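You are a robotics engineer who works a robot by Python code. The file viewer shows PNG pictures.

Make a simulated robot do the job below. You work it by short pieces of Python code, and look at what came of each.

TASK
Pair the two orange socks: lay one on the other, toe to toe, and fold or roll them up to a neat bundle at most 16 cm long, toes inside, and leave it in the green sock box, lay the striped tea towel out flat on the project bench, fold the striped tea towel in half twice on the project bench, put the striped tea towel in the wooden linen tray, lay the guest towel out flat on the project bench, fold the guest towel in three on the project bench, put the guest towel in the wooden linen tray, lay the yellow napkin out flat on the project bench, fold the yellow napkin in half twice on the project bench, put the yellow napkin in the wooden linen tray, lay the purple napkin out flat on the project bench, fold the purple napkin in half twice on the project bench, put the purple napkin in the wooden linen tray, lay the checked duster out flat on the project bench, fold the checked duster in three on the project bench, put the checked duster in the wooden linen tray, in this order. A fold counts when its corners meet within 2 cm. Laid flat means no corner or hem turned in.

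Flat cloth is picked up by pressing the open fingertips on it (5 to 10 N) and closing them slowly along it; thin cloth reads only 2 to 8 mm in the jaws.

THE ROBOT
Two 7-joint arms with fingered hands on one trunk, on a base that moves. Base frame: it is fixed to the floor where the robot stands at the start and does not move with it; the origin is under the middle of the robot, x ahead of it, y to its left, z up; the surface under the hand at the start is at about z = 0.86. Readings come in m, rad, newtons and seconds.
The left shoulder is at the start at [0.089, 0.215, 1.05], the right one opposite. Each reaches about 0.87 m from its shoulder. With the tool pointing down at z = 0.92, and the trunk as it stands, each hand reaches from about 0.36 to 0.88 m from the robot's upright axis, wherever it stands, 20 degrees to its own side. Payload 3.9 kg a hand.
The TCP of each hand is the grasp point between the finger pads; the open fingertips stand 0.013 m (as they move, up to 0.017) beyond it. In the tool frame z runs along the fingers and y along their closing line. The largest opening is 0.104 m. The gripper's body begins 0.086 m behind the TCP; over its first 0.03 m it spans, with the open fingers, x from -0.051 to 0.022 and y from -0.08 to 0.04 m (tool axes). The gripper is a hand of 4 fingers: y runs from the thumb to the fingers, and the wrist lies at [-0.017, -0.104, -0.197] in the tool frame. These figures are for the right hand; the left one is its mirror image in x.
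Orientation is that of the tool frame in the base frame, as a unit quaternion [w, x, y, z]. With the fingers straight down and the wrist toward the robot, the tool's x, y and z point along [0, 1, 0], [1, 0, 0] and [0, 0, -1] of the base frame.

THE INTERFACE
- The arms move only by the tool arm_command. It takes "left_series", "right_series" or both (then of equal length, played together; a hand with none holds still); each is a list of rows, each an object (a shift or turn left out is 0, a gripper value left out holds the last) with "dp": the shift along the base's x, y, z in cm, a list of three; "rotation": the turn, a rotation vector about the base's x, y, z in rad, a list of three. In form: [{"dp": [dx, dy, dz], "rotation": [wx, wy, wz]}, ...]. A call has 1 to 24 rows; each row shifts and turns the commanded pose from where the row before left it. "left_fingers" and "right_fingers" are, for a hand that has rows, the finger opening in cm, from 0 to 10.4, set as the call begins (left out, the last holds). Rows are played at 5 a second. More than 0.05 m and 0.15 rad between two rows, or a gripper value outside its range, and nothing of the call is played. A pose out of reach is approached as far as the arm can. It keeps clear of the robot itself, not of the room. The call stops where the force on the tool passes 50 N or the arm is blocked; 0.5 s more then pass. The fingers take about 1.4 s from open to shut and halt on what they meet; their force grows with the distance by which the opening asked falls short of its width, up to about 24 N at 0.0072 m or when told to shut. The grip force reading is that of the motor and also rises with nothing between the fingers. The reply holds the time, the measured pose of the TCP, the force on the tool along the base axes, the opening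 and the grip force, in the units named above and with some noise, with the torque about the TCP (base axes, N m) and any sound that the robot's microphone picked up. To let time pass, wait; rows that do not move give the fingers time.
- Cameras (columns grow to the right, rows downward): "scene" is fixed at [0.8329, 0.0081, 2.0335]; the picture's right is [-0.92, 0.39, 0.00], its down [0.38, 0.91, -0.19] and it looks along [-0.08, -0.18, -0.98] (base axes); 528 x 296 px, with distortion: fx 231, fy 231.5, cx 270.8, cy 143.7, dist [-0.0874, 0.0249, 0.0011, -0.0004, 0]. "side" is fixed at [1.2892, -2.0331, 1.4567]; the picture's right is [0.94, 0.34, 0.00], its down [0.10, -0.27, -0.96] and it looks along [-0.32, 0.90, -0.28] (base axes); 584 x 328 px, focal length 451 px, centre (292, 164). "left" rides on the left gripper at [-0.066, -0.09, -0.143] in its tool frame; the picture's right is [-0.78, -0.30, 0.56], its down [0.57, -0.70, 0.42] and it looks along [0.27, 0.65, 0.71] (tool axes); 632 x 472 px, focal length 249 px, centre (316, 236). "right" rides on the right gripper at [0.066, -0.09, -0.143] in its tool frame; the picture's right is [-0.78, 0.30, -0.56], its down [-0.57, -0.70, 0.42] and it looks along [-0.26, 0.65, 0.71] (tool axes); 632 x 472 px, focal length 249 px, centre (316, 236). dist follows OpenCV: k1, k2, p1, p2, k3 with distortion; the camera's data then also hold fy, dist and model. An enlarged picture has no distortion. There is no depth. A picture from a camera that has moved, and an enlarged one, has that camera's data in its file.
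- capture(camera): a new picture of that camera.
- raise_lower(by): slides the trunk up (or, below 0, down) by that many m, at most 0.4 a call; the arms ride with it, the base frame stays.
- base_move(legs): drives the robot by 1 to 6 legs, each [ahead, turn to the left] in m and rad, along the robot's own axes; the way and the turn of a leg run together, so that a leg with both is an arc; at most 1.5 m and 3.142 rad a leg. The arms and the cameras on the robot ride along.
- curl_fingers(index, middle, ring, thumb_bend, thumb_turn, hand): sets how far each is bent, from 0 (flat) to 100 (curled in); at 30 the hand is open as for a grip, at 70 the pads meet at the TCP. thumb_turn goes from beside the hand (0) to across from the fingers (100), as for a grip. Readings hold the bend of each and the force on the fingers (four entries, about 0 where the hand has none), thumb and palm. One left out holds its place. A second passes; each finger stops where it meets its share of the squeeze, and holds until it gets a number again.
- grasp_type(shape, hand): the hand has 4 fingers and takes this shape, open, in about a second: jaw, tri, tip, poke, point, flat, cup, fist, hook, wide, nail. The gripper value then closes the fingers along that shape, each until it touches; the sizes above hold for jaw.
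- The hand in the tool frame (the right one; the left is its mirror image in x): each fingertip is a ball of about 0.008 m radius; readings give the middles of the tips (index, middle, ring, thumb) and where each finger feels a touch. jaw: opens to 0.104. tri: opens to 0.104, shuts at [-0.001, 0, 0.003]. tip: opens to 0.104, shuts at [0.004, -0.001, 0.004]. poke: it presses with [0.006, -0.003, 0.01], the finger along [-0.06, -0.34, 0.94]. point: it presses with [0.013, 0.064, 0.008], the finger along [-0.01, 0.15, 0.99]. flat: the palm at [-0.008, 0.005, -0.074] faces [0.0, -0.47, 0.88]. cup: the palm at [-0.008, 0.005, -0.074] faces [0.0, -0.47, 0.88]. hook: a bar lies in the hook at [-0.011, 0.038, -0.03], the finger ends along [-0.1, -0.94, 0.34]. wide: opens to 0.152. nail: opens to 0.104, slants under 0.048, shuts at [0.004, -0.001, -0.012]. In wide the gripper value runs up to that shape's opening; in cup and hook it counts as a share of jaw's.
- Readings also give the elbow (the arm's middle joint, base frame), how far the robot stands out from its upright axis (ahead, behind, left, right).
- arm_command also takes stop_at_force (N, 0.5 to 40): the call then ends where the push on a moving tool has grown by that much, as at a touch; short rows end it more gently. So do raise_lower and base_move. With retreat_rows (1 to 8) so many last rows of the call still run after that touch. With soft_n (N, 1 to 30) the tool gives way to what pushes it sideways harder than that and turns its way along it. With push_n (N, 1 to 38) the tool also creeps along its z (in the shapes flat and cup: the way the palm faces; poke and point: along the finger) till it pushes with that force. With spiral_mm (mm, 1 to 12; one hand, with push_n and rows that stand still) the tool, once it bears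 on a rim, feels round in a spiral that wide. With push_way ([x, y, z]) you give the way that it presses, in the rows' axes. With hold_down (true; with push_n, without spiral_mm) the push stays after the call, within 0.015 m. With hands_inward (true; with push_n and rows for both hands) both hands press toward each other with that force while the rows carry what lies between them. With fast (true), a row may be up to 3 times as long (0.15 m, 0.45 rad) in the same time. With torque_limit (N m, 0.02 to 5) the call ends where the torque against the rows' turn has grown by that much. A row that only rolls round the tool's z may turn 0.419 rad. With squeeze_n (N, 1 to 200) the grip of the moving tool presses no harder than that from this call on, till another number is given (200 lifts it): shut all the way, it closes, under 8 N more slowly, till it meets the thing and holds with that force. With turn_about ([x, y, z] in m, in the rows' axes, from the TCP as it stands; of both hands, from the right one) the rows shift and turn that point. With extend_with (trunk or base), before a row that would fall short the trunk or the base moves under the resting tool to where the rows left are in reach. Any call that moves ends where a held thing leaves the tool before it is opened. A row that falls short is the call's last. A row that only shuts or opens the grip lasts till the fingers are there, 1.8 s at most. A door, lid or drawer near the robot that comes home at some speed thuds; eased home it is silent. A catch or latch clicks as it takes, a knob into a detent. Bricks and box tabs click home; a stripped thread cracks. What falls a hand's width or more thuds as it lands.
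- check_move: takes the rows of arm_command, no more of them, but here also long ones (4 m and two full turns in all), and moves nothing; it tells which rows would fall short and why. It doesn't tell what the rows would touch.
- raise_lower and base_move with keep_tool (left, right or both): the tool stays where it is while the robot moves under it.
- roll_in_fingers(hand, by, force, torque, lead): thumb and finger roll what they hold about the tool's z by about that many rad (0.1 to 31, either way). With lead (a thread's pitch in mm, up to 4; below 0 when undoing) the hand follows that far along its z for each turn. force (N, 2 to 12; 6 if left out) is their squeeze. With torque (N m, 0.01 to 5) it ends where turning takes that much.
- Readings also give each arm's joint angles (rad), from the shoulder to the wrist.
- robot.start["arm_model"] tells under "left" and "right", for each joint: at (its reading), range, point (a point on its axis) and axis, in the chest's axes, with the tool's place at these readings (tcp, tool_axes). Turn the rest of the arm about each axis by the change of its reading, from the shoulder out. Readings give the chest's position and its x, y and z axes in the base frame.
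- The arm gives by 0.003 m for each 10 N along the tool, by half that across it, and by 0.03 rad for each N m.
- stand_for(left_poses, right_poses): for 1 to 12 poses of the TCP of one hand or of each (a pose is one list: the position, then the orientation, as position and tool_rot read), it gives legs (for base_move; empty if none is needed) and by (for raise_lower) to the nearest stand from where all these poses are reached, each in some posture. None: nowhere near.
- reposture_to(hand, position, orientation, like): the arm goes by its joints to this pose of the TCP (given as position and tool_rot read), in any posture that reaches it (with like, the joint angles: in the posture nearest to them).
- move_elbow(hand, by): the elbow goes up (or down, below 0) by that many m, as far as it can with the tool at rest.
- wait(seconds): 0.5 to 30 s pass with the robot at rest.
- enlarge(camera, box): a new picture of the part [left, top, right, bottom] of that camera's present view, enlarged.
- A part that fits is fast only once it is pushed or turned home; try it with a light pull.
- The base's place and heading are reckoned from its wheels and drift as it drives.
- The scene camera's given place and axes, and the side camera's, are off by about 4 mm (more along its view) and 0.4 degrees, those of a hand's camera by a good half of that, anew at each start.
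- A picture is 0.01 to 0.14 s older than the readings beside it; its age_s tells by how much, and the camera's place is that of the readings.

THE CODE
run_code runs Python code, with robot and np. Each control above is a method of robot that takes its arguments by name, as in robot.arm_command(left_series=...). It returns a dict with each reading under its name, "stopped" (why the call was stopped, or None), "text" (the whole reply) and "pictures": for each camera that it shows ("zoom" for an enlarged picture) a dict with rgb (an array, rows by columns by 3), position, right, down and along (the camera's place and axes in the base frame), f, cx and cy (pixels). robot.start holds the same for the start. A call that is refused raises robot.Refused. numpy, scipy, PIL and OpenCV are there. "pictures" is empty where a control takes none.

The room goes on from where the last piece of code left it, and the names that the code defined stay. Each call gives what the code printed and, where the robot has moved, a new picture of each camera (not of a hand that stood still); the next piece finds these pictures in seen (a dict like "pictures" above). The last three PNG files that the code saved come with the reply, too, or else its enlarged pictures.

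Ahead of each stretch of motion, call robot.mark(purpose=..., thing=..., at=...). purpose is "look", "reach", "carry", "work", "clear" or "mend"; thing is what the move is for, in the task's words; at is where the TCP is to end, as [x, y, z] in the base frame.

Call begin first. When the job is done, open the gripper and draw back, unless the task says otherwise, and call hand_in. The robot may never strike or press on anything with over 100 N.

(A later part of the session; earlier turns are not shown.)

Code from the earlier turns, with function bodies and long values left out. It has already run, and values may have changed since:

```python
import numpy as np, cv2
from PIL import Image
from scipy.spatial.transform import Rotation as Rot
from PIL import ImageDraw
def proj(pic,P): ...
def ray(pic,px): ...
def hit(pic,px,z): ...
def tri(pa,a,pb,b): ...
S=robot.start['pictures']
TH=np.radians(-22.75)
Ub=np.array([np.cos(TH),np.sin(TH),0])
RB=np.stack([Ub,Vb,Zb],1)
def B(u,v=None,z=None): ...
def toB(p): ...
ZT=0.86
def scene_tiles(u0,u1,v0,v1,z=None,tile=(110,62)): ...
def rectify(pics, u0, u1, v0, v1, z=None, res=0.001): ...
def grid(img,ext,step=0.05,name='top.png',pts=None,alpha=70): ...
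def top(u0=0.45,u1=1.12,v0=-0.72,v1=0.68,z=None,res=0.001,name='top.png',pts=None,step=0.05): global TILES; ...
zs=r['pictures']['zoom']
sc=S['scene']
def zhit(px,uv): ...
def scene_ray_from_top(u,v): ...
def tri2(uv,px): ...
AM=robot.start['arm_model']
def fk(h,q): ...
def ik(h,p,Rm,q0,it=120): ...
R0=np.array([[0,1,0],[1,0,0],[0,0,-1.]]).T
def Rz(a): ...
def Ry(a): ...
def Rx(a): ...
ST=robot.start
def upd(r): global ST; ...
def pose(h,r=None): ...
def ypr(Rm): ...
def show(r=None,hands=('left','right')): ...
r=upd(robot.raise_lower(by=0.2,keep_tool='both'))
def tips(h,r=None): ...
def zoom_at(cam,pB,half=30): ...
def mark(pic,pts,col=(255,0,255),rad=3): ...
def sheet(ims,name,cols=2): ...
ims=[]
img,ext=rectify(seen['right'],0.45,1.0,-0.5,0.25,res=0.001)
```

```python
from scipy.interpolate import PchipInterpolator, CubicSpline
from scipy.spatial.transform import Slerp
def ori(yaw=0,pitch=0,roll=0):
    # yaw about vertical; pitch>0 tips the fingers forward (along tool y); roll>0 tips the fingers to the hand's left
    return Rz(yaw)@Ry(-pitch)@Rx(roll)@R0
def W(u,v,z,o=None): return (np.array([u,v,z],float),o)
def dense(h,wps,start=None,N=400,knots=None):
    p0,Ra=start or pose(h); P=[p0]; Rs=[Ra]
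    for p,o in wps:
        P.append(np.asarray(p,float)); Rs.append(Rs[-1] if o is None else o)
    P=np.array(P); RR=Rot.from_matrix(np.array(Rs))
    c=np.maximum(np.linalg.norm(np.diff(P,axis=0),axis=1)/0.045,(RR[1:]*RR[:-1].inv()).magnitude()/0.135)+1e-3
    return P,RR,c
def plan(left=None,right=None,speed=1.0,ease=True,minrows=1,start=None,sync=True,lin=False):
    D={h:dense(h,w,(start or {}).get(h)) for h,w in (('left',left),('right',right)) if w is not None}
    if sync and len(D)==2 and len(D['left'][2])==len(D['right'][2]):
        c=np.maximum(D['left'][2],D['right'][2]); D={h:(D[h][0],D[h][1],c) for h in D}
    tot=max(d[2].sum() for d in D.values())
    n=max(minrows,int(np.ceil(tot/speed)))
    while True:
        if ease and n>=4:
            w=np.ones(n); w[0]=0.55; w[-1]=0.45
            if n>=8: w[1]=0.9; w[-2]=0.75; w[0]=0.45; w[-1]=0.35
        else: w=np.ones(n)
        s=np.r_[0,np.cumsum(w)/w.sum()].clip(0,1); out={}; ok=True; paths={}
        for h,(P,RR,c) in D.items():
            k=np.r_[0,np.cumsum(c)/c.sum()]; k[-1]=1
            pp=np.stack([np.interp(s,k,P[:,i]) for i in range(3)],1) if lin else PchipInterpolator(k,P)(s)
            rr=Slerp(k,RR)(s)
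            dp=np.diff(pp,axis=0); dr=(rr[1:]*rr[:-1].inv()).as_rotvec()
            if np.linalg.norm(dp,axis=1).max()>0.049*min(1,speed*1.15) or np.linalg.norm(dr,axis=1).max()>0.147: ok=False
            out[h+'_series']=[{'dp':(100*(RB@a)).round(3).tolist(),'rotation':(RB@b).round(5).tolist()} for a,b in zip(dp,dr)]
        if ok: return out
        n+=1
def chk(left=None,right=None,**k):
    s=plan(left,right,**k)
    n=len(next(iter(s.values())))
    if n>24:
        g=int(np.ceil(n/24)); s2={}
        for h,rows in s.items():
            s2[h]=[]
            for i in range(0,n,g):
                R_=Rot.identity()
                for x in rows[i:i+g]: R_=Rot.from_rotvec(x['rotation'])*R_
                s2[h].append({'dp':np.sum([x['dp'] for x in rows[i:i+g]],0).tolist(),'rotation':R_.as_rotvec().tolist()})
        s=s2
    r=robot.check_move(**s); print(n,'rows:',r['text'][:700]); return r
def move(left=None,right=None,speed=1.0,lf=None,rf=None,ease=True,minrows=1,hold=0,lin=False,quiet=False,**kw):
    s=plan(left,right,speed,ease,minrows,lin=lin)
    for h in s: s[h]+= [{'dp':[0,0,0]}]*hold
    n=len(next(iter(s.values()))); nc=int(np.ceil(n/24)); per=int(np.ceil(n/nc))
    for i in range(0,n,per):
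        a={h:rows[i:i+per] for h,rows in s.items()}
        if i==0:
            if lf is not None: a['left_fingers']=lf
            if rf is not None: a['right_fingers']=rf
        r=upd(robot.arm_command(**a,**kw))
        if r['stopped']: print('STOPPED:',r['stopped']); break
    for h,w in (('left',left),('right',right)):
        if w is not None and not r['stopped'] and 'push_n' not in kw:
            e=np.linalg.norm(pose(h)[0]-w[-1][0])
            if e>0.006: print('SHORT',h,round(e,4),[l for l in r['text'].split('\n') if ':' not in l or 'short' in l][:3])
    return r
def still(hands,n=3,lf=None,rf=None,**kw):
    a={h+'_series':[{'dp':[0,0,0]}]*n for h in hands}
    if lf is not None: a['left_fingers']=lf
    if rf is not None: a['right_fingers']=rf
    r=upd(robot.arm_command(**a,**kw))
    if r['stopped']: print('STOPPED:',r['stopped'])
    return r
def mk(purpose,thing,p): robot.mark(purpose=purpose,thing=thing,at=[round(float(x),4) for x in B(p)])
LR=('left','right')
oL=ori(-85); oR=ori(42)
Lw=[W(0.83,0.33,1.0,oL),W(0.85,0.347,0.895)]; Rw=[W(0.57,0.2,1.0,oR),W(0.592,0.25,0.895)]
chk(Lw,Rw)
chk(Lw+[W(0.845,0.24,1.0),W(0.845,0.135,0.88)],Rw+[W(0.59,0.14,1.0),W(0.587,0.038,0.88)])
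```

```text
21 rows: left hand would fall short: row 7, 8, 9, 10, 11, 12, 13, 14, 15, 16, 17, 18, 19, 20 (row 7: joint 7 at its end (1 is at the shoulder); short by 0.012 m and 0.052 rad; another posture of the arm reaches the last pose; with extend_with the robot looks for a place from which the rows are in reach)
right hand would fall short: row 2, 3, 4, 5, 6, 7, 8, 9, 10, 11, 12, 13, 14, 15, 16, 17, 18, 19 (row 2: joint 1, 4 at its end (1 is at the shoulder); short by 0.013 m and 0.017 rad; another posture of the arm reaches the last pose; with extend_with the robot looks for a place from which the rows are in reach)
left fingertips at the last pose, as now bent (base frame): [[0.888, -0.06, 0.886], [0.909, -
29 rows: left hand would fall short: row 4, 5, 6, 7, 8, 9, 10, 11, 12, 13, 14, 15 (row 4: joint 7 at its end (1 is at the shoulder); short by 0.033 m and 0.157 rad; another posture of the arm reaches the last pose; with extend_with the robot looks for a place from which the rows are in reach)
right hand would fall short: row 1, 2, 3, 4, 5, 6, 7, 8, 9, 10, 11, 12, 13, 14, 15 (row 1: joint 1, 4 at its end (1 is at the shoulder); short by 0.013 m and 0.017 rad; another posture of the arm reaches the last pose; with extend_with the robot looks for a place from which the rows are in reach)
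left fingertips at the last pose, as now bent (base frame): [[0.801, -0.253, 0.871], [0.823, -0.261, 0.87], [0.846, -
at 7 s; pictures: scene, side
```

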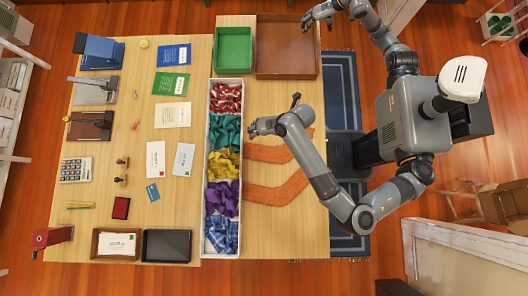

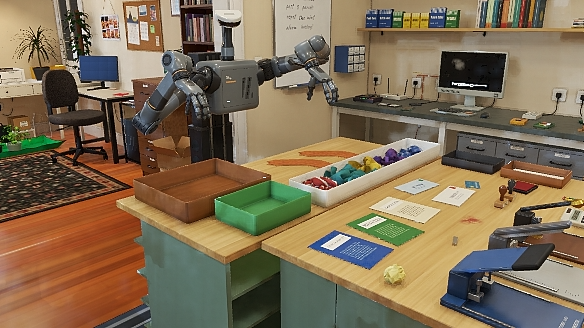

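```python
def chest(r=None):
    r=r or ST
    A=np.array(r['chest axes']); return np.array(r['chest position']),A
print(ST['chest axes'])
def to_chest(p,Rm,dz=0,base=None):
    c,A=chest(); Rc=A if abs(np.linalg.norm(A[:,0]-Ub))<abs(np.linalg.norm(A[0]-Ub)) else A.T
    return Rc.T@(B(p)-c-[0,0,dz]), Rc.T@RB@Rm, Rc, c+[0,0,dz]
for h in LR:
    p,Rm=pose(h); pc,Rc_,_,_=to_chest(p,Rm); P,Rr,_,_=fk(h,ST[h+'_joint angles']); print(h,np.round(P-pc,4),np.round(Rot.from_matrix(Rr@Rc_.T).as_rotvec(),3))
def sols(h,p,Rm,dz=0,n=9,pr=False):
    pc,Rr,Rc,c=to_chest(np.asarray(p,float),Rm,dz); lo,hi=np.array(AM[h]['range']).T; s=1 if h=='right' else -1; out=[]
    for a in np.linspace(0,1,n):
        q0=np.array([-0.1+2.1*a,0.5+0.6*np.sin(np.pi*a),s*(0.2+1.2*a),1.6,s*(1.0+0.9*a),-s*1.4,s*(0.3+1.9*a)])
        q,e=ik(h,pc,Rr,q0)
        if e<1e-3:
            el=toB(Rc@fk(h,q)[2][3]+c); m=np.minimum(q-lo,hi-q); out.append((m.min(),q,el))
            if pr: print('  ',np.round(q,2),'elb',np.round(el,2),'margin',round(m.min(),2),'j',m.argmin()+1)
    return out
print('L cuff'); sols('left',[0.85,0.347,0.875],ori(-85),pr=True)
print('L cuff A'); sols('left',[0.845,0.135,0.875],ori(-85),pr=True)
print('R toe'); sols('right',[0.592,0.25,0.875],ori(42),pr=True)
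print('R toe A'); x=sols('right',[0.587,0.038,0.875],ori(42),pr=True)
print('R toe A up'); x=sols('right',[0.587,0.1,1.0],ori(42),pr=True)
print('R 0.55,-0.15'); x=sols('right',[0.55,-0.15,0.875],ori(0),pr=True)
print('R 0.55,-0.15 y60'); x=sols('right',[0.55,-0.15,0.875],ori(60),pr=True)
```

```text
[[0.924, -0.3825, -0.0002], [0.3825, 0.924, 0.0001], [0.0001, -0.0001, 1.0]]
left [ 0.0149  0.0013 -0.0145] [ 0.     0.015 -0.002]
right [ 0.0157  0.0002 -0.0097] [-0.001  0.018  0.002]
L cuff
   [ 1.04  0.65 -0.74  0.34 -1.35  1.44  1.33] elb [0.52 0.41 1.13] margin 0.31 j 4
   [ 1.04  0.66 -0.82  0.35 -1.28  1.42  1.33] elb [0.52 0.41 1.13] margin 0.31 j 4
   [ 1.05  0.67 -0.89  0.35 -1.2   1.41  1.33] elb [0.52 0.41 1.14] margin 0.32 j 4
   [ 1.06  0.68 -0.96  0.36 -1.14  1.4   1.32] elb [0.52 0.41 1.14] margin 0.32 j 4
   [ 1.54  0.58 -2.5   0.49 -2.83 -1.25 -1.85] elb [0.56 0.36 1.22] margin 0.03 j 5
   [ 1.54  0.58 -2.5   0.49 -2.83 -1.25 -1.85] elb [0.56 0.36 1.22] margin 0.03 j 5
   [ 1.54  0.58 -2.5   0.49 -2.83 -1.25 -1.85] elb [0.56 0.36 1.22] margin 0.03 j 5
   [ 1.54  0.58 -2.5   0.49 -2.83 -1.25 -1.85] elb [0.56 0.36 1.22] margin 0.03 j 5
   [ 1.54  0.58 -2.5   0.49 -2.83 -1.25 -1.85] elb [0.56 0.36 1.22] margin 0.03 j 5
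L cuff A
   [ 1.03  0.45 -0.78  0.65 -1.49  1.22  1.76] elb [0.53 0.35 1.11] margin 0.61 j 4
   [ 1.05  0.47 -0.86  0.65 -1.42  1.2   1.75] elb [0.53 0.36 1.11] margin 0.62 j 4
   [ 1.07  0.49 -0.93  0.65 -1.35  1.18  1.75] elb [0.53 0.36 1.12] margin 0.62 j 4
   [ 1.08  0.5  -0.98  0.66 -1.3   1.16  1.75] elb [0.54 0.36 1.12] margin 0.62 j 4
   [ 1.75  0.33 -2.48  0.77 -2.78 -0.91 -1.64] elb [0.57 0.27 1.26] margin 0.08 j 3
   [ 1.75  0.33 -2.5   0.77 -2.76 -0.91 -1.64] elb [0.57 0.27 1.26] margin 0.07 j 3
   [ 1.76  0.33 -2.5   0.77 -2.76 -0.91 -1.64] elb [0.57 0.27 1.26] margin 0.07 j 3
   [ 1.75  0.33 -2.48  0.77 -2.78 -0.91 -1.64] elb [0.57 0.27 1.26] margin 0.08 j 5
   [ 1.75  0.33 -2.49  0.77 -2.77 -0.91 -1.64] elb [0.57 0.27 1.26] margin 0.08 j 3
R toe
   [ 0.3  -0.04 -1.04  1.82 -0.05 -1.39  0.45] elb [ 0.35 -0.11  0.95] margin 0.36 j 2
   [ 0.46  0.09 -1.13  1.85  0.07 -1.38  0.63] elb [ 0.4  -0.14  0.96] margin 0.49 j 2
   [ 0.56  0.16 -1.18  1.87  0.14 -1.36  0.73] elb [ 0.43 -0.15  0.98] margin 0.56 j 2
   [ 0.64  0.21 -1.24  1.88  0.2  -1.34  0.82] elb [ 0.45 -0.16  0.99] margin 0.61 j 2
   [ 0.74  0.26 -1.3   1.9   0.25 -1.31  0.92] elb [ 0.47 -0.17  1.01] margin 0.61 j 4
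   [ 0.73  0.26 -1.29  1.9   0.25 -1.32  0.91] elb [ 0.47 -0.17  1.01] margin 0.62 j 4
   [ 0.36  0.01 -1.07  1.83 -0.   -1.39  0.52] elb [ 0.37 -0.12  0.95] margin 0.41 j 2
   [ 0.44  0.07 -1.11  1.85  0.06 -1.38  0.6 ] elb [ 0.39 -0.13  0.96] margin 0.48 j 2
   [ 0.53  0.14 -1.16  1.87  0.12 -1.37  0.7 ] elb [ 0.42 -0.15  0.97] margin 0.54 j 2
R toe A
   [-0.04  0.41 -0.71  2.34  0.2  -1.37  0.14] elb [ 0.27 -0.25  0.95] margin 0.17 j 4
   [ 0.03  0.53 -0.76  2.36  0.25 -1.32  0.26] elb [ 0.29 -0.28  0.96] margin 0.16 j 4
   [ 0.05  0.56 -0.77  2.36  0.26 -1.31  0.29] elb [ 0.29 -0.28  0.96] margin 0.16 j 4
   [ 0.07  0.59 -0.79  2.36  0.27 -1.3   0.32] elb [ 0.3  -0.29  0.97] margin 0.15 j 4
   [ 0.07  0.59 -0.79  2.36  0.27 -1.3   0.32] elb [ 0.3  -0.29  0.97] margin 0.15 j 4
   [-0.1   0.28 -0.67  2.33  0.15 -1.41  0.02] elb [ 0.25 -0.21  0.94] margin 0.18 j 4
   [-0.03  0.42 -0.71  2.34  0.21 -1.37  0.15] elb [ 0.27 -0.25  0.95] margin 0.17 j 4
   [ 0.    0.48 -0.74  2.35  0.23 -1.34  0.22] elb [ 0.28 -0.27  0.96] margin 0.16 j 4
   [ 0.05  0.56 -0.77  2.36  0.26 -1.31  0.29] elb [ 0.29 -0.29  0.97] margin 0.16 j 4
R toe A up
   [ 0.32  0.2  -0.76  2.4   0.23 -1.8   0.34] elb [ 0.37 -0.18  0.95] margin 0.11 j 4
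   [ 0.42  0.38 -0.81  2.43  0.36 -1.72  0.5 ] elb [ 0.4  -0.23  0.98] margin 0.08 j 4
   [ 0.52  0.52 -0.85  2.45  0.46 -1.65  0.63] elb [ 0.42 -0.26  1.  ] margin 0.06 j 4
   [ 0.61  0.64 -0.91  2.47  0.53 -1.57  0.74] elb [ 0.44 -0.28  1.03] margin 0.05 j 4
   [ 0.69  0.72 -0.96  2.48  0.58 -1.51  0.81] elb [ 0.46 -0.3   1.06] margin 0.04 j 4
   [ 0.59  0.61 -0.89  2.46  0.52 -1.59  0.71] elb [ 0.44 -0.28  1.03] margin 0.05 j 4
   [ 0.48  0.47 -0.84  2.44  0.43 -1.68  0.59] elb [ 0.42 -0.25  0.99] margin 0.07 j 4
   [ 0.56  0.57 -0.87  2.46  0.49 -1.62  0.67] elb [ 0.43 -0.27  1.02] margin 0.06 j 4
   [ 0.55  0.57 -0.87  2.46  0.49 -1.62  0.67] elb [ 0.43 -0.27  1.02] margin 0.06 j 4
R 0.55,-0.15
R 0.55,-0.15 y60
   [-0.38  0.64 -0.01  2.47  1.01 -1.38 -0.59] elb [ 0.18 -0.32  1.  ] margin 0.05 j 4
   [-0.38  0.69 -0.02  2.47  1.03 -1.34 -0.57] elb [ 0.18 -0.33  1.01] margin 0.05 j 4
   [-0.38  0.62 -0.01  2.47  1.   -1.39 -0.6 ] elb [ 0.17 -0.31  1.  ] margin 0.05 j 4
   [-0.35  0.39  0.03  2.46  0.9  -1.57 -0.7 ] elb [ 0.18 -0.26  0.96] margin 0.05 j 4
   [-0.33  0.26  0.05  2.45  0.83 -1.67 -0.77] elb [ 0.18 -0.22  0.95] margin 0.06 j 4
   [-0.34  0.35  0.03  2.46  0.88 -1.6  -0.72] elb [ 0.18 -0.25  0.96] margin 0.06 j 4
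   [-0.37  0.54  0.    2.46  0.97 -1.46 -0.63] elb [ 0.17 -0.3   0.98] margin 0.05 j 4
   [-0.38  0.66 -0.01  2.47  1.02 -1.36 -0.58] elb [ 0.18 -0.32  1.  ] margin 0.05 j 4
   [-0.38  0.62 -0.01  2.47  1.   -1.39 -0.6 ] elb [ 0.17 -0.32  1.  ] margin 0.05 j 4
at 7 s; pictures: none, as the robot has not moved
```

```python
RCOR=Rot.from_rotvec([0,0.0155,0]).as_matrix()
def to_chest(p,Rm,dz=0,du=0):
    c,A=chest(); Rc=A.T@RCOR.T; c=c+[0,0,dz]+du*A[0]
    return Rc.T@(B(p)-c), Rc.T@RB@Rm, Rc, c
for h in LR:
    p,Rm=pose(h); pc,Rc_,_,_=to_chest(p,Rm); P,Rr,_,_=fk(h,ST[h+'_joint angles']); print(h,np.round(P-pc,4),np.round(Rot.from_matrix(Rr@Rc_.T).as_rotvec(),3))
def sols(h,p,Rm,dz=0,du=0,pr=False):
    pc,Rr,Rc,c=to_chest(np.asarray(p,float),Rm,dz,du); lo,hi=np.array(AM[h]['range']).T; out=[]
    for q0 in ([0,0.4,-0.3,1.8,0.6,-1.4,0],[0.3,0.9,-0.3,1.8,1.0,-1.2,0.2],[0.8,0.9,-0.8,1.6,1.2,-1.2,0.5],[1.3,0.9,-1.2,1.6,1.2,-1.2,1.0],[0.2,1.2,0.5,1.6,1.5,-1.4,0],[1.0,0.6,-0.8,0.6,1.8,-1.3,-1.5]):
        q,e=ik(h,pc,Rr,np.array(q0,float))
        if e<1e-3 and q[5]<0:
            el=toB(Rc@fk(h,q)[2][3]+c); m=np.minimum(q-lo,hi-q); out.append((m.min(),q,el))
            if pr: print('  ',np.round(q,2),'elb',np.round(el,2),'margin',round(m.min(),2),'j',m.argmin()+1)
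    return out
print('L cuff'); sols('left',[0.85,0.347,0.875],ori(-85),pr=True)
print('L cuff up'); sols('left',[0.84,0.34,0.96],ori(-85),pr=True)
print('L cuff A'); sols('left',[0.845,0.135,0.875],ori(-85),pr=True)
print('R toe'); sols('right',[0.592,0.25,0.875],ori(42),pr=True)
print('R toe A'); x=sols('right',[0.587,0.038,0.875],ori(42),pr=True)
print('R toe A up'); x=sols('right',[0.587,0.1,1.0],ori(42),pr=True)
```

```text
left [ 0.0158  0.0013 -0.0051] [ 0.    -0.    -0.002]
right [ 0.017   0.0002 -0.0038] [-0.001  0.003  0.002]
L cuff
   [ 0.89  0.55 -0.27  0.83  1.31 -1.56 -1.41] elb [0.51 0.4  1.1 ] margin 0.45 j 6
   [ 0.92  0.66 -0.51  0.84  1.54 -1.47 -1.39] elb [0.51 0.42 1.12] margin 0.54 j 6
   [ 0.98  0.73 -0.7   0.84  1.72 -1.4  -1.39] elb [0.51 0.43 1.13] margin 0.61 j 6
   [ 1.07  0.79 -0.98  0.83  1.97 -1.31 -1.43] elb [0.52 0.44 1.16] margin 0.7 j 6
   [ 0.91  0.63 -0.45  0.84  1.48 -1.49 -1.39] elb [0.51 0.42 1.11] margin 0.51 j 6
   [ 1.01  0.75 -0.8   0.83  1.81 -1.36 -1.4 ] elb [0.51 0.43 1.14] margin 0.64 j 6
L cuff up
   [ 0.86  0.62 -0.2   1.11  1.33 -1.71 -1.2 ] elb [0.5  0.42 1.1 ] margin 0.3 j 6
   [ 0.9   0.77 -0.44  1.12  1.58 -1.57 -1.18] elb [0.5  0.45 1.13] margin 0.44 j 6
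   [ 0.97  0.87 -0.65  1.12  1.76 -1.47 -1.19] elb [0.5  0.47 1.15] margin 0.54 j 6
   [ 1.1   0.97 -0.95  1.11  1.99 -1.35 -1.24] elb [0.5  0.47 1.19] margin 0.66 j 6
   [ 0.89  0.75 -0.41  1.12  1.55 -1.59 -1.18] elb [0.5  0.45 1.12] margin 0.42 j 6
   [ 1.02  0.92 -0.77  1.12  1.85 -1.42 -1.2 ] elb [0.5  0.47 1.17] margin 0.59 j 6
L cuff A
   [ 0.88  0.3  -0.44  1.06  1.18 -1.4  -1.02] elb [0.51 0.33 1.07] margin 0.61 j 6
   [ 0.95  0.44 -0.69  1.08  1.42 -1.27 -0.98] elb [0.52 0.36 1.09] margin 0.74 j 6
   [ 1.02  0.52 -0.86  1.09  1.59 -1.17 -0.97] elb [0.53 0.37 1.11] margin 0.83 j 6
   [ 1.14  0.6  -1.11  1.09  1.83 -1.05 -0.99] elb [0.54 0.38 1.15] margin 0.96 j 6
   [ 0.94  0.43 -0.67  1.08  1.41 -1.27 -0.98] elb [0.52 0.36 1.09] margin 0.73 j 6
   [ 1.06  0.55 -0.95  1.09  1.67 -1.13 -0.97] elb [0.53 0.38 1.13] margin 0.88 j 6
R toe
   [ 0.24 -0.08 -1.02  1.81 -0.09 -1.39  0.4 ] elb [ 0.34 -0.1   0.95] margin 0.32 j 2
   [ 0.56  0.17 -1.2   1.87  0.15 -1.36  0.75] elb [ 0.43 -0.15  0.98] margin 0.57 j 2
   [ 0.81  0.3  -1.36  1.91  0.3  -1.28  1.01] elb [ 0.49 -0.18  1.03] margin 0.61 j 4
   [ 1.15  0.4  -1.6   1.94  0.44 -1.13  1.31] elb [ 0.54 -0.18  1.12] margin 0.58 j 4
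   [ 0.65  0.22 -1.26  1.89  0.21 -1.33  0.85] elb [ 0.45 -0.17  1.  ] margin 0.63 j 2
   [ 0.68  0.24 -1.28  1.89  0.23 -1.32  0.88] elb [ 0.46 -0.17  1.01] margin 0.62 j 4
R toe A
   [-0.09  0.33 -0.69  2.33  0.17 -1.39  0.07] elb [ 0.25 -0.23  0.94] margin 0.18 j 4
   [ 0.14  0.7  -0.86  2.37  0.3  -1.24  0.44] elb [ 0.32 -0.32  0.99] margin 0.14 j 4
   [ 0.4   0.95 -1.09  2.39  0.34 -1.09  0.73] elb [ 0.38 -0.36  1.06] margin 0.12 j 4
   [ 0.8   1.12 -1.47  2.4   0.31 -0.92  1.06] elb [ 0.43 -0.38  1.14] margin 0.12 j 4
   [ 0.14  0.71 -0.86  2.37  0.3  -1.24  0.44] elb [ 0.32 -0.32  0.99] margin 0.14 j 4
   [ 0.37  0.93 -1.06  2.39  0.34 -1.11  0.7 ] elb [ 0.37 -0.36  1.05] margin 0.13 j 4
R toe A up
   [ 0.29  0.19 -0.77  2.4   0.22 -1.79  0.32] elb [ 0.37 -0.18  0.95] margin 0.12 j 4
   [ 0.55  0.59 -0.89  2.46  0.5  -1.6   0.69] elb [ 0.44 -0.27  1.02] margin 0.05 j 4
   [ 0.75  0.78 -1.01  2.48  0.61 -1.45  0.87] elb [ 0.47 -0.31  1.08] margin 0.03 j 4
   [ 0.75  0.78 -1.01  2.48  0.61 -1.45  0.87] elb [ 0.47 -0.31  1.08] margin 0.03 j 4
   [ 0.63  0.68 -0.94  2.47  0.55 -1.54  0.77] elb [ 0.45 -0.29  1.05] margin 0.04 j 4
   [ 0.74  0.78 -1.01  2.48  0.61 -1.45  0.87] elb [ 0.47 -0.31  1.08] margin 0.03 j 4
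at 7 s; pictures: none, as the robot has not moved
```

```python
def to_chest(p,Rm,dz=0,du=0):
    c,A=chest(); Rc=A.T@RCOR.T; c=c+[0,0,dz]+du*A[0]-Rc@np.array([0.0163,0,-0.0045])
    return Rc.T@(B(p)-c), Rc.T@RB@Rm, Rc, c
def quat(Rm):
    q=Rot.from_matrix(RB@Rm).as_quat(); return [float(q[3]),float(q[0]),float(q[1]),float(q[2])]
def repo(h,p,Rm,like=None):
    if like is None:
        s=sols(h,p,Rm); like=max(s,key=lambda x:x[0])[1]
    r=upd(robot.reposture_to(hand=h,position=B(p).tolist(),orientation=quat(Rm),like=[float(x) for x in like]))
    if r['stopped']: print('STOPPED',r['stopped'])
    return r
mk('reach','orange sock (left one), cuff',[0.84,0.345,1.0])
repo('left',[0.84,0.345,1.0],ori(-85),[1.05,0.97,-0.85,1.2,1.9,-1.42,-1.15]); show(); print(ST['left_joint angles'])
mk('reach','orange sock (left one), toe',[0.585,0.23,0.98])
repo('right',[0.585,0.23,0.98],ori(42),[0.9,0.35,-1.25,2.05,0.45,-1.55,1.0]); show(); print(ST['right_joint angles'])
chk([W(0.85,0.347,0.89),W(0.845,0.24,0.99),W(0.845,0.135,0.88)],[W(0.592,0.25,0.89),W(0.59,0.14,0.99),W(0.587,0.038,0.88)])
```

```text
t 12.3 stopped None
 left  p [0.8409 0.3459 1.0004] ypr [-85.1  -0.   -0.1] F [ 1.  -0.3 -0.3] open 0.1038 gf 0.0 ff [0.0, 0.1, 0.1, 0.0, 0.0, 0.0] elb [0.49 0.45 1.17]
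 right p [ 0.5538 -0.3683  1.1411] ypr [-0.1 -0.1 -0.1] F [-0.  -0.2  0.2] open 0.1037 gf 0.0 ff [0.0, 0.1, 0.1, 0.0, 0.0, 0.0] elb [ 0.22 -0.4   1.06]
[1.08, 0.838, -0.653, 0.986, 1.763, -1.541, -1.218]
t 16.7 stopped None
 left  p [0.8409 0.3458 1.0005] ypr [-85.1  -0.   -0.1] F [0.2 0.7 0. ] open 0.1038 gf 0.1 ff [0.0, 0.1, 0.1, 0.1, 0.1, 0.0] elb [0.49 0.45 1.17]
 right p [0.5844 0.2301 0.9798] ypr [42.1  0.1 -0.2] F [ 1.  -0.2  0.6] open 0.1037 gf 0.1 ff [0.0, 0.0, 0.1, 0.0, 0.1, 0.0] elb [ 0.5  -0.19  1.07]
[0.939, 0.367, -1.197, 2.089, 0.504, -1.459, 0.977]
13 rows: every row is in reach
left fingertips at the last pose, as now bent (base frame): [[0.801, -0.255, 0.876], [0.823, -0.263, 0.875], [0.845, -0.271, 0.879], [0.849, -0.146, 0.878]]
right fingertips at the last pose, as now bent (base frame): [[0.608, -0.162, 0.877], [0.617, -0.183, 0.876], [0.625, -0.206, 0.88], [0.5, -0.212, 0.879]]
at 17 s; pictures: scene, right, left, side
```

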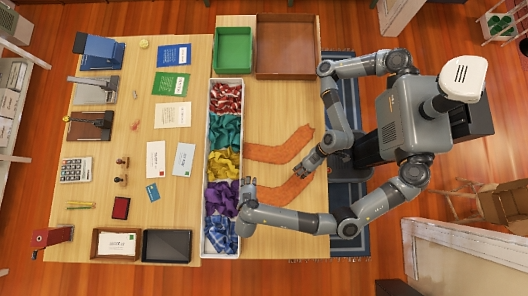

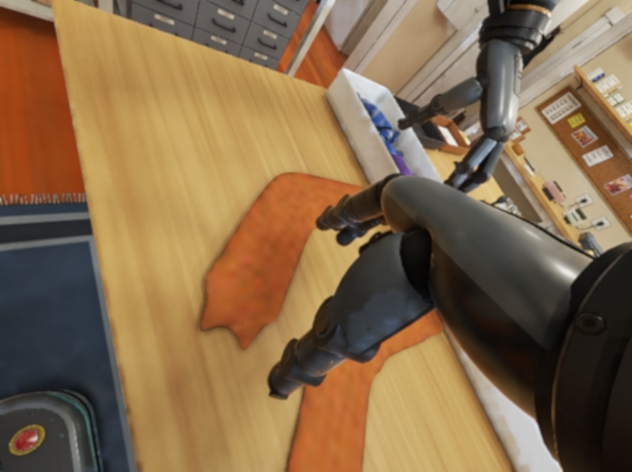

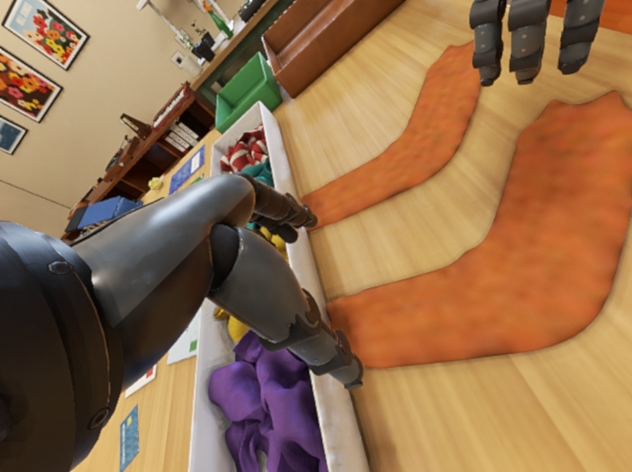

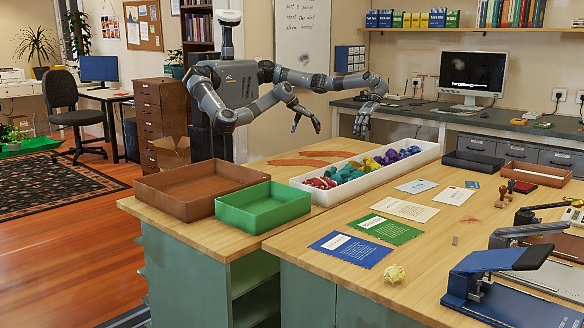

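```python
def hrect(h,u0,u1,v0,v1,z=None,res=0.0006,pts=None,step=0.05,pic=None):
    pic=pic or robot.capture(camera=h)['pictures'][h]
    img,ext=rectify(pic,u0,u1,v0,v1,z,res); return grid(img,ext,name='tmp.jpg',pts=pts,step=step)
pts=[(0.85,0.347),(0.592,0.25)]
sheet([hrect('left',0.5,0.95,0.05,0.47,z=0.862,pts=pts,res=0.0007),hrect('right',0.5,0.95,0.05,0.47,z=0.862,pts=pts,res=0.0007)],'a.png')
```

```text
at 17 s; pictures: a.png
```

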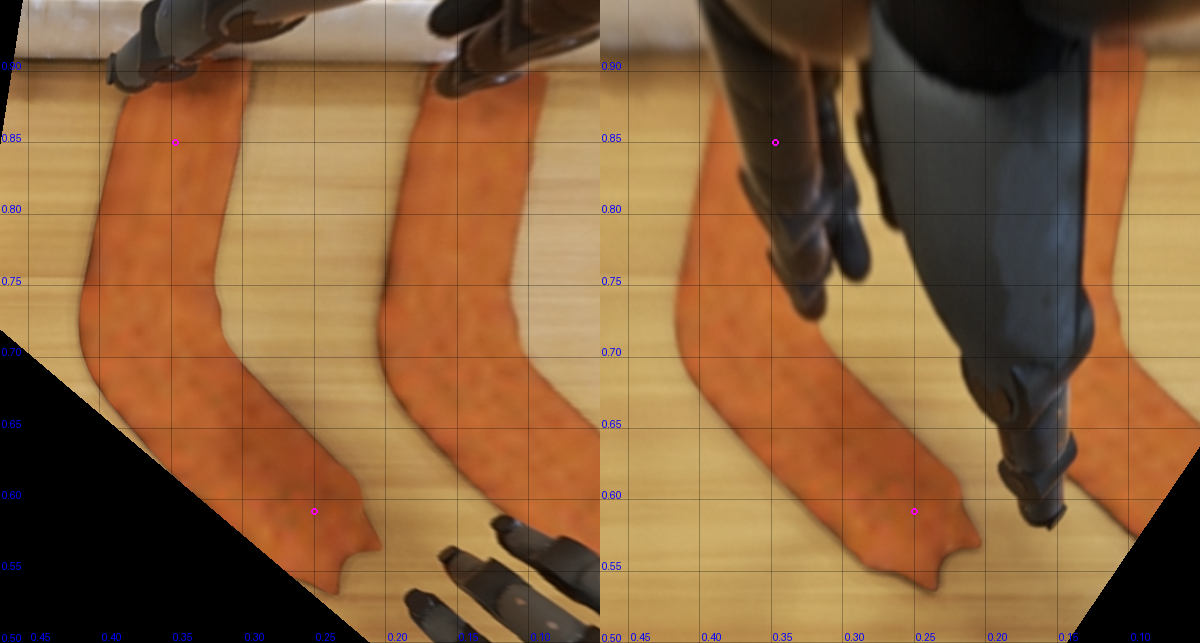

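```python
mk('reach','orange sock (left one)',[0.85,0.346,0.877])
move([W(0.849,0.346,0.892)],[W(0.590,0.253,0.892)],speed=0.5,lf=4.0,rf=4.0); show()
print(np.round(tips('left'),4)); print(np.round(tips('right'),4))
r=still(LR,6,push_n=6); show(); print(r['text'])
print(np.round(tips('left'),4)); print(np.round(tips('right'),4))
```

```text
t 18.3 stopped None
 left  p [0.8479 0.3463 0.8918] ypr [-85.1  -0.   -0.1] F [ 0.5  0.3 -0.5] open 0.038 gf 0.0 ff [0.0, 0.1, 0.0, 0.1, 0.0, 0.0] elb [0.51 0.4  1.15]
 right p [0.5896 0.2525 0.8921] ypr [42.1  0.1 -0.2] F [-0.5  0.6  0.8] open 0.0391 gf 0.1 ff [0.0, 0.0, 0.0, 0.0, 0.0, 0.0] elb [ 0.48 -0.17  1.05]
[[0.8407 0.3224 0.8894]
 [0.8617 0.3195 0.8889]
 [0.8822 0.3206 0.8916]
 [0.8455 0.367  0.8898]]
[[0.6032 0.276  0.888 ]
 [0.6178 0.2631 0.8875]
 [0.6324 0.2485 0.8913]
 [0.5696 0.2344 0.8888]]
t 20.0 stopped None
 left  p [0.848 0.346 0.877] ypr [-85.1  -0.   -0.1] F [0.3 0.9 1.2] open 0.0389 gf 0.0 ff [0.0, 0.1, 0.0, 0.0, 0.0, 0.1] elb [0.51 0.39 1.14]
 right p [0.5904 0.2537 0.8779] ypr [42.1  0.1 -0.2] F [ 0.2 -0.7 -0.2] open 0.0406 gf 0.0 ff [0.0, 0.1, 0.0, 0.0, 0.0, 0.0] elb [ 0.48 -0.17  1.04]
time: 20.0
left_position: [0.9158, -0.0088, 0.877]
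left_tool_rot: [0.0, 0.988, -0.155, -0.001]
left_ft_force: [0.6, 0.7, 1.2]
left_mean force: [-0.04, 0.15, -0.3]
left_wrist_torque: [-0.01, -0.02, -0.02]
left_opening: 0.0389
left_gripper_force: 0.0
left_shape: jaw
left_bend: [54.0, 55.0, 54.0, 55.0, 100.0]
left_finger forces: [0.0, 0.1, 0.0, 0.0, 0.0, 0.1]
left_fingertips: [[-0.0098, 0.028, 0.0029], [0.0111, 0.0282, 0.004], [0.0329, 0.0276, -0.0001], [0.0008, -0.0285, 0.0029]]
left_joint angles: [1.077, 0.607, -0.677, 0.576, 1.674, -1.433, -1.508]
left_elbow: [0.6255, 0.1621, 1.145]
right_position: [0.6426, 0.0056, 0.8779]
right_tool_rot: [0.001, 0.578, 0.816, -0.002]
right_ft_force: [-0.1, -0.7, -0.2]
right_mean force: [0.21, 0.0, -0.09]
right_wrist_torque: [0.0, -0.02, -0.03]
right_opening: 0.0406
right_gripper_force: 0.0
right_shape: jaw
right_bend: [55.0, 54.0, 54.0, 54.0, 100.0]
right_finger forces: [0.0, 0.1, 0.0, 0.0, 0.0, 0.0]
right_fingertips: [[0.0093, 0.0269, 0.0036], [-0.011, 0.028, 0.0046], [-0.0316, 0.0291, 0.0009], [-0.0002, -0.0288, 0.0033]]
right_joint angles: [0.84, 0.293, -1.356, 1.854, 0.332, -1.241, 0.993]
right_elbow: [0.373, -0.3415, 1.0421]
left joints allow a turn about the tool's z of: [0.0, -3.316]
right joints allow a turn about the tool's z of: [1.222, -2.618]
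trunk travel left (down, up): [-0.675, 0.265]
robot x, y, heading: [0.1828, 0.0001, -0.392]
stands out: [0.728, 0.243, 0.425, 0.308]
chest position: [0.1854, -0.0001, 1.2287]
chest axes: [[0.924, -0.3825, -0.0002], [0.3825, 0.924, -0.0001], [0.0003, 0.0, 1.0]]
[[0.8406 0.3173 0.8741]
 [0.8614 0.3189 0.873 ]
 [0.8831 0.3214 0.877 ]
 [0.8463 0.3745 0.8741]]
[[0.6042 0.2786 0.8742]
 [0.6186 0.2643 0.8733]
 [0.6332 0.2497 0.8771]
 [0.5692 0.2342 0.8747]]
at 20 s; pictures: scene, right, left, side
```

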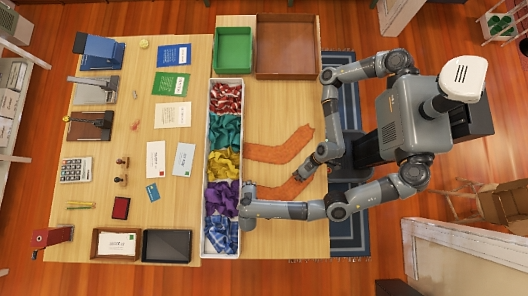

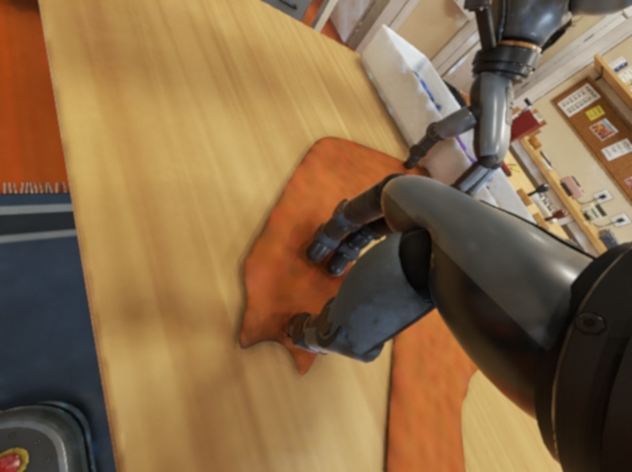

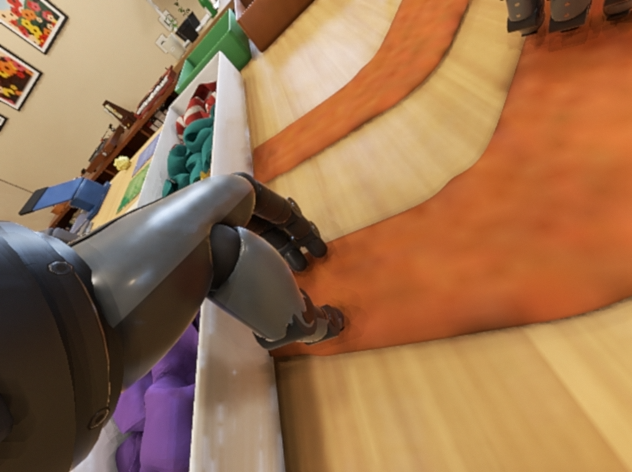

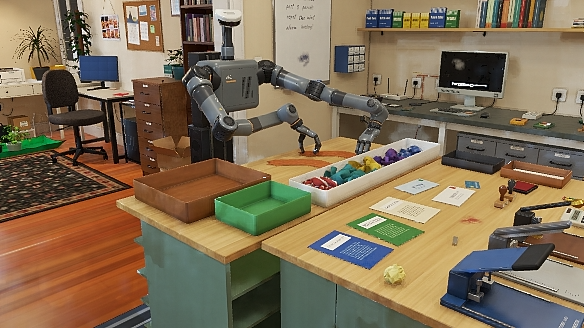

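```python
def mf(h,r=None):
    r=r or ST
    return np.round(toB(r.get(h+'_mean force',r[h+'_ft_force'])),1)
r=still(LR,5,push_n=6); show(); print(mf('left'),mf('right'))
print(np.round(tips('left'),4)); print(np.round(tips('right'),4))
f0=[robot.capture(camera=h)['pictures'][h] for h in LR]
if min(ST['left_ft_force'][2],ST['right_ft_force'][2])>3:
    r=still(LR,8,lf=0,rf=0,push_n=6,squeeze_n=7); show(); print(mf('left'),mf('right'))
    print(np.round(tips('left'),4)); print(np.round(tips('right'),4))
def tipzoom(h):
    return robot.enlarge(camera=h,box=[200,170,430,400] )['pictures']['zoom']
sheet([Image.fromarray(tipzoom(h)['rgb']) for h in LR],'a.png')
```

```text
t 21.5 stopped None
 left  p [0.8478 0.3452 0.8747] ypr [-85.1   0.    0.2] F [0.9 0.8 4.4] open 0.0396 gf 0.1 ff [0.0, 0.0, 0.0, 0.1, 0.1, 0.0] elb [0.52 0.39 1.15]
 right p [0.5901 0.2522 0.8747] ypr [42.  -0.4  0. ] F [ 0.3 -0.6  6.7] open 0.0382 gf 0.1 ff [0.0, 0.0, 0.0, 0.1, 0.0, 0.0] elb [ 0.47 -0.18  1.04]
[0.1 0.3 3.7] [ 0.6 -0.4  4.1]
[[0.8418 0.3167 0.8707]
 [0.8611 0.3195 0.8707]
 [0.8829 0.3205 0.8749]
 [0.8446 0.374  0.8713]]
[[0.6038 0.2771 0.8713]
 [0.6183 0.2628 0.8703]
 [0.6329 0.2482 0.874 ]
 [0.5688 0.2328 0.8712]]
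t 23.6 stopped None
 left  p [0.8483 0.3449 0.8752] ypr [-85.2  -0.1   0.2] F [-0.2 -1.7  6.4] open 0.0003 gf 7.3 ff [0.0, 0.0, 0.0, 0.0, 0.0, 0.0] elb [0.52 0.38 1.15]
 right p [0.5894 0.2525 0.8752] ypr [42.  -0.3  0. ] F [ 0.2 -0.2  7.2] open 0.0 gf 6.4 ff [0.1, 0.0, 0.1, 0.1, 0.0, 0.0] elb [ 0.48 -0.17  1.04]
[-0.1 -0.5  6.4] [0.6 0.7 6.2]
[[0.8414 0.3386 0.8707]
 [0.8593 0.3399 0.8704]
 [0.8783 0.3453 0.8738]
 [0.848  0.3572 0.8712]]
[[0.5888 0.262  0.8702]
 [0.601  0.2483 0.8701]
 [0.6099 0.2316 0.8757]
 [0.5834 0.2461 0.871 ]]
at 24 s; pictures: scene, right, left, side, a.png
```

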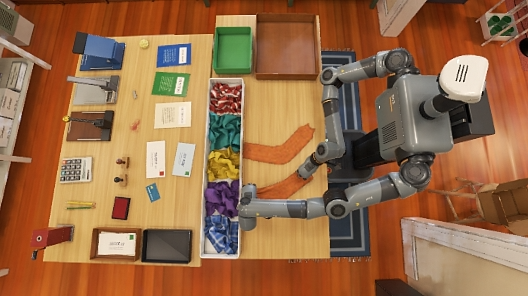

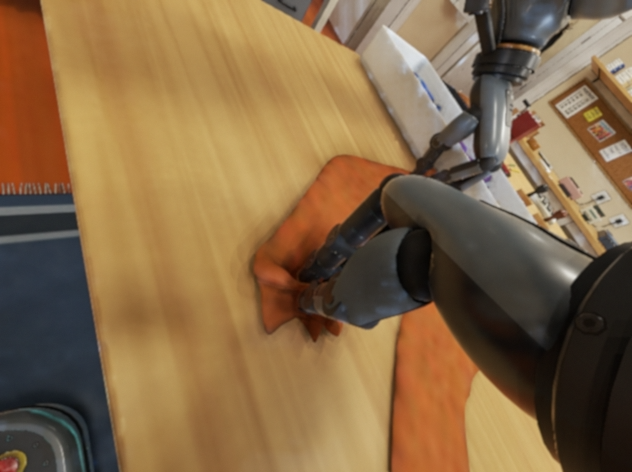

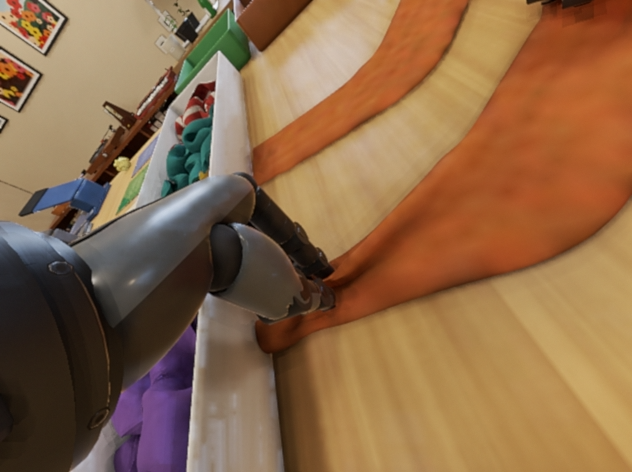

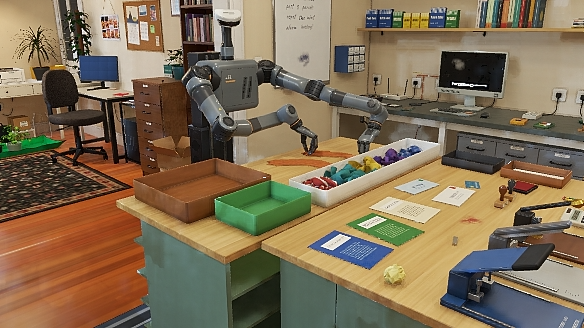

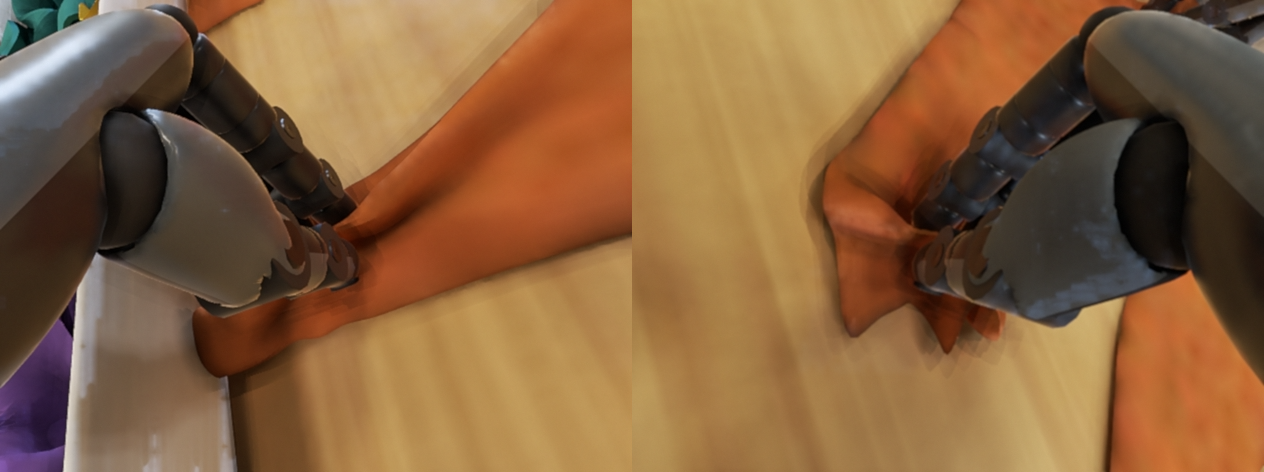

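```python
Lf=np.array([0.843,0.135,0.880]); Rf=np.array([0.585,0.042,0.880]); nrm=np.array([-0.335,0.942,0])
mk('carry','orange sock (left one), onto the other',Lf)
pl,pr=pose('left')[0],pose('right')[0]
off=nrm*0.075+[0,0,0.105]
move([(pl+[-0.008,0,0.05],None),(pl+[-0.022,-0.03,0.11],None),(Lf+off,None)],[(pr+[-0.008,0,0.05],None),(pr+[-0.022,-0.03,0.11],None),(Rf+off,None)],speed=0.45,squeeze_n=14,hold=2); show()
z=zoom_at('side',[0.72,0.2,0.92],half=60); Image.fromarray(z['rgb']).save('a.png')
```

```text
t 27.6 stopped None
 left  p [0.818  0.2073 0.9819] ypr [-85.1  -0.   -0.2] F [-0.4  1.  -3.6] open 0.0003 gf 13.8 ff [0.1, 0.1, 0.0, 0.2, 0.0, 0.1] elb [0.49 0.43 1.14]
 right p [0.5621 0.1124 0.9796] ypr [42.1  0.2 -0.1] F [ 0.9 -0.1 -0.1] open 0.0 gf 14.2 ff [0.0, 0.0, 0.0, 0.1, 0.0, 0.0] elb [ 0.44 -0.3   1.06]
at 28 s; pictures: scene, right, left, side, a.png
```

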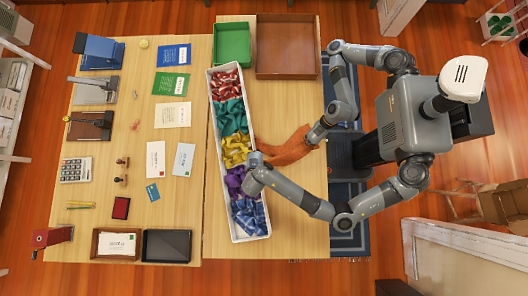

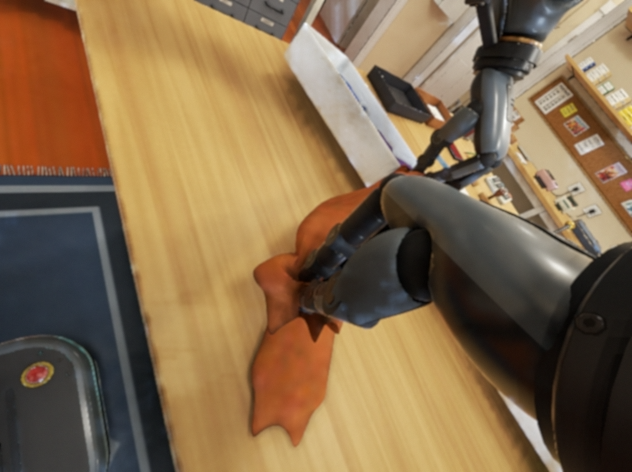

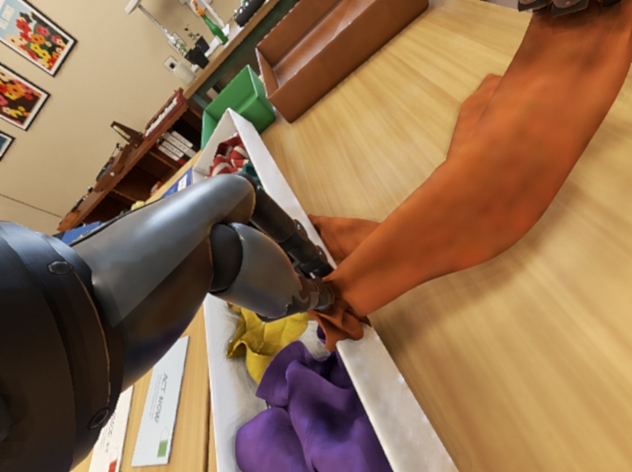

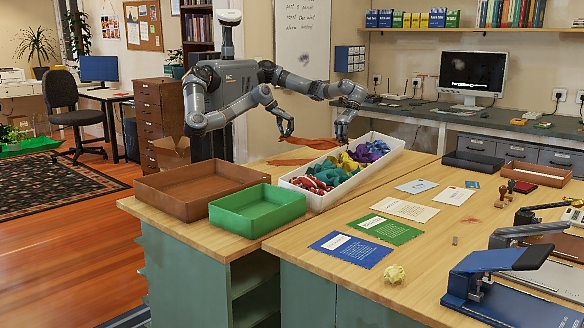

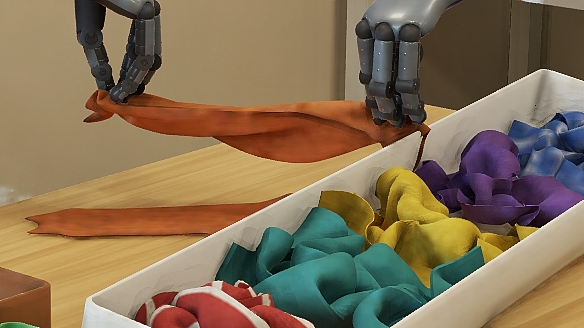

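```python
img,ext=top(0.45,1.15,-0.65,0.7,res=0.0012,name='top.png')
ims=[Image.fromarray(zoom_at('side',[0.88,0.22,0.94],half=25)['rgb']),Image.fromarray(zoom_at('side',[0.92,0.3,0.90],half=70)['rgb']),
     Image.fromarray(robot.enlarge(camera='left',box=[260,250,420,380])['pictures']['zoom']['rgb']),Image.fromarray(robot.enlarge(camera='right',box=[270,10,470,200])['pictures']['zoom']['rgb'])]
sheet(ims,'a.png')
```

```text
at 29 s; pictures: top.png, a.png
```

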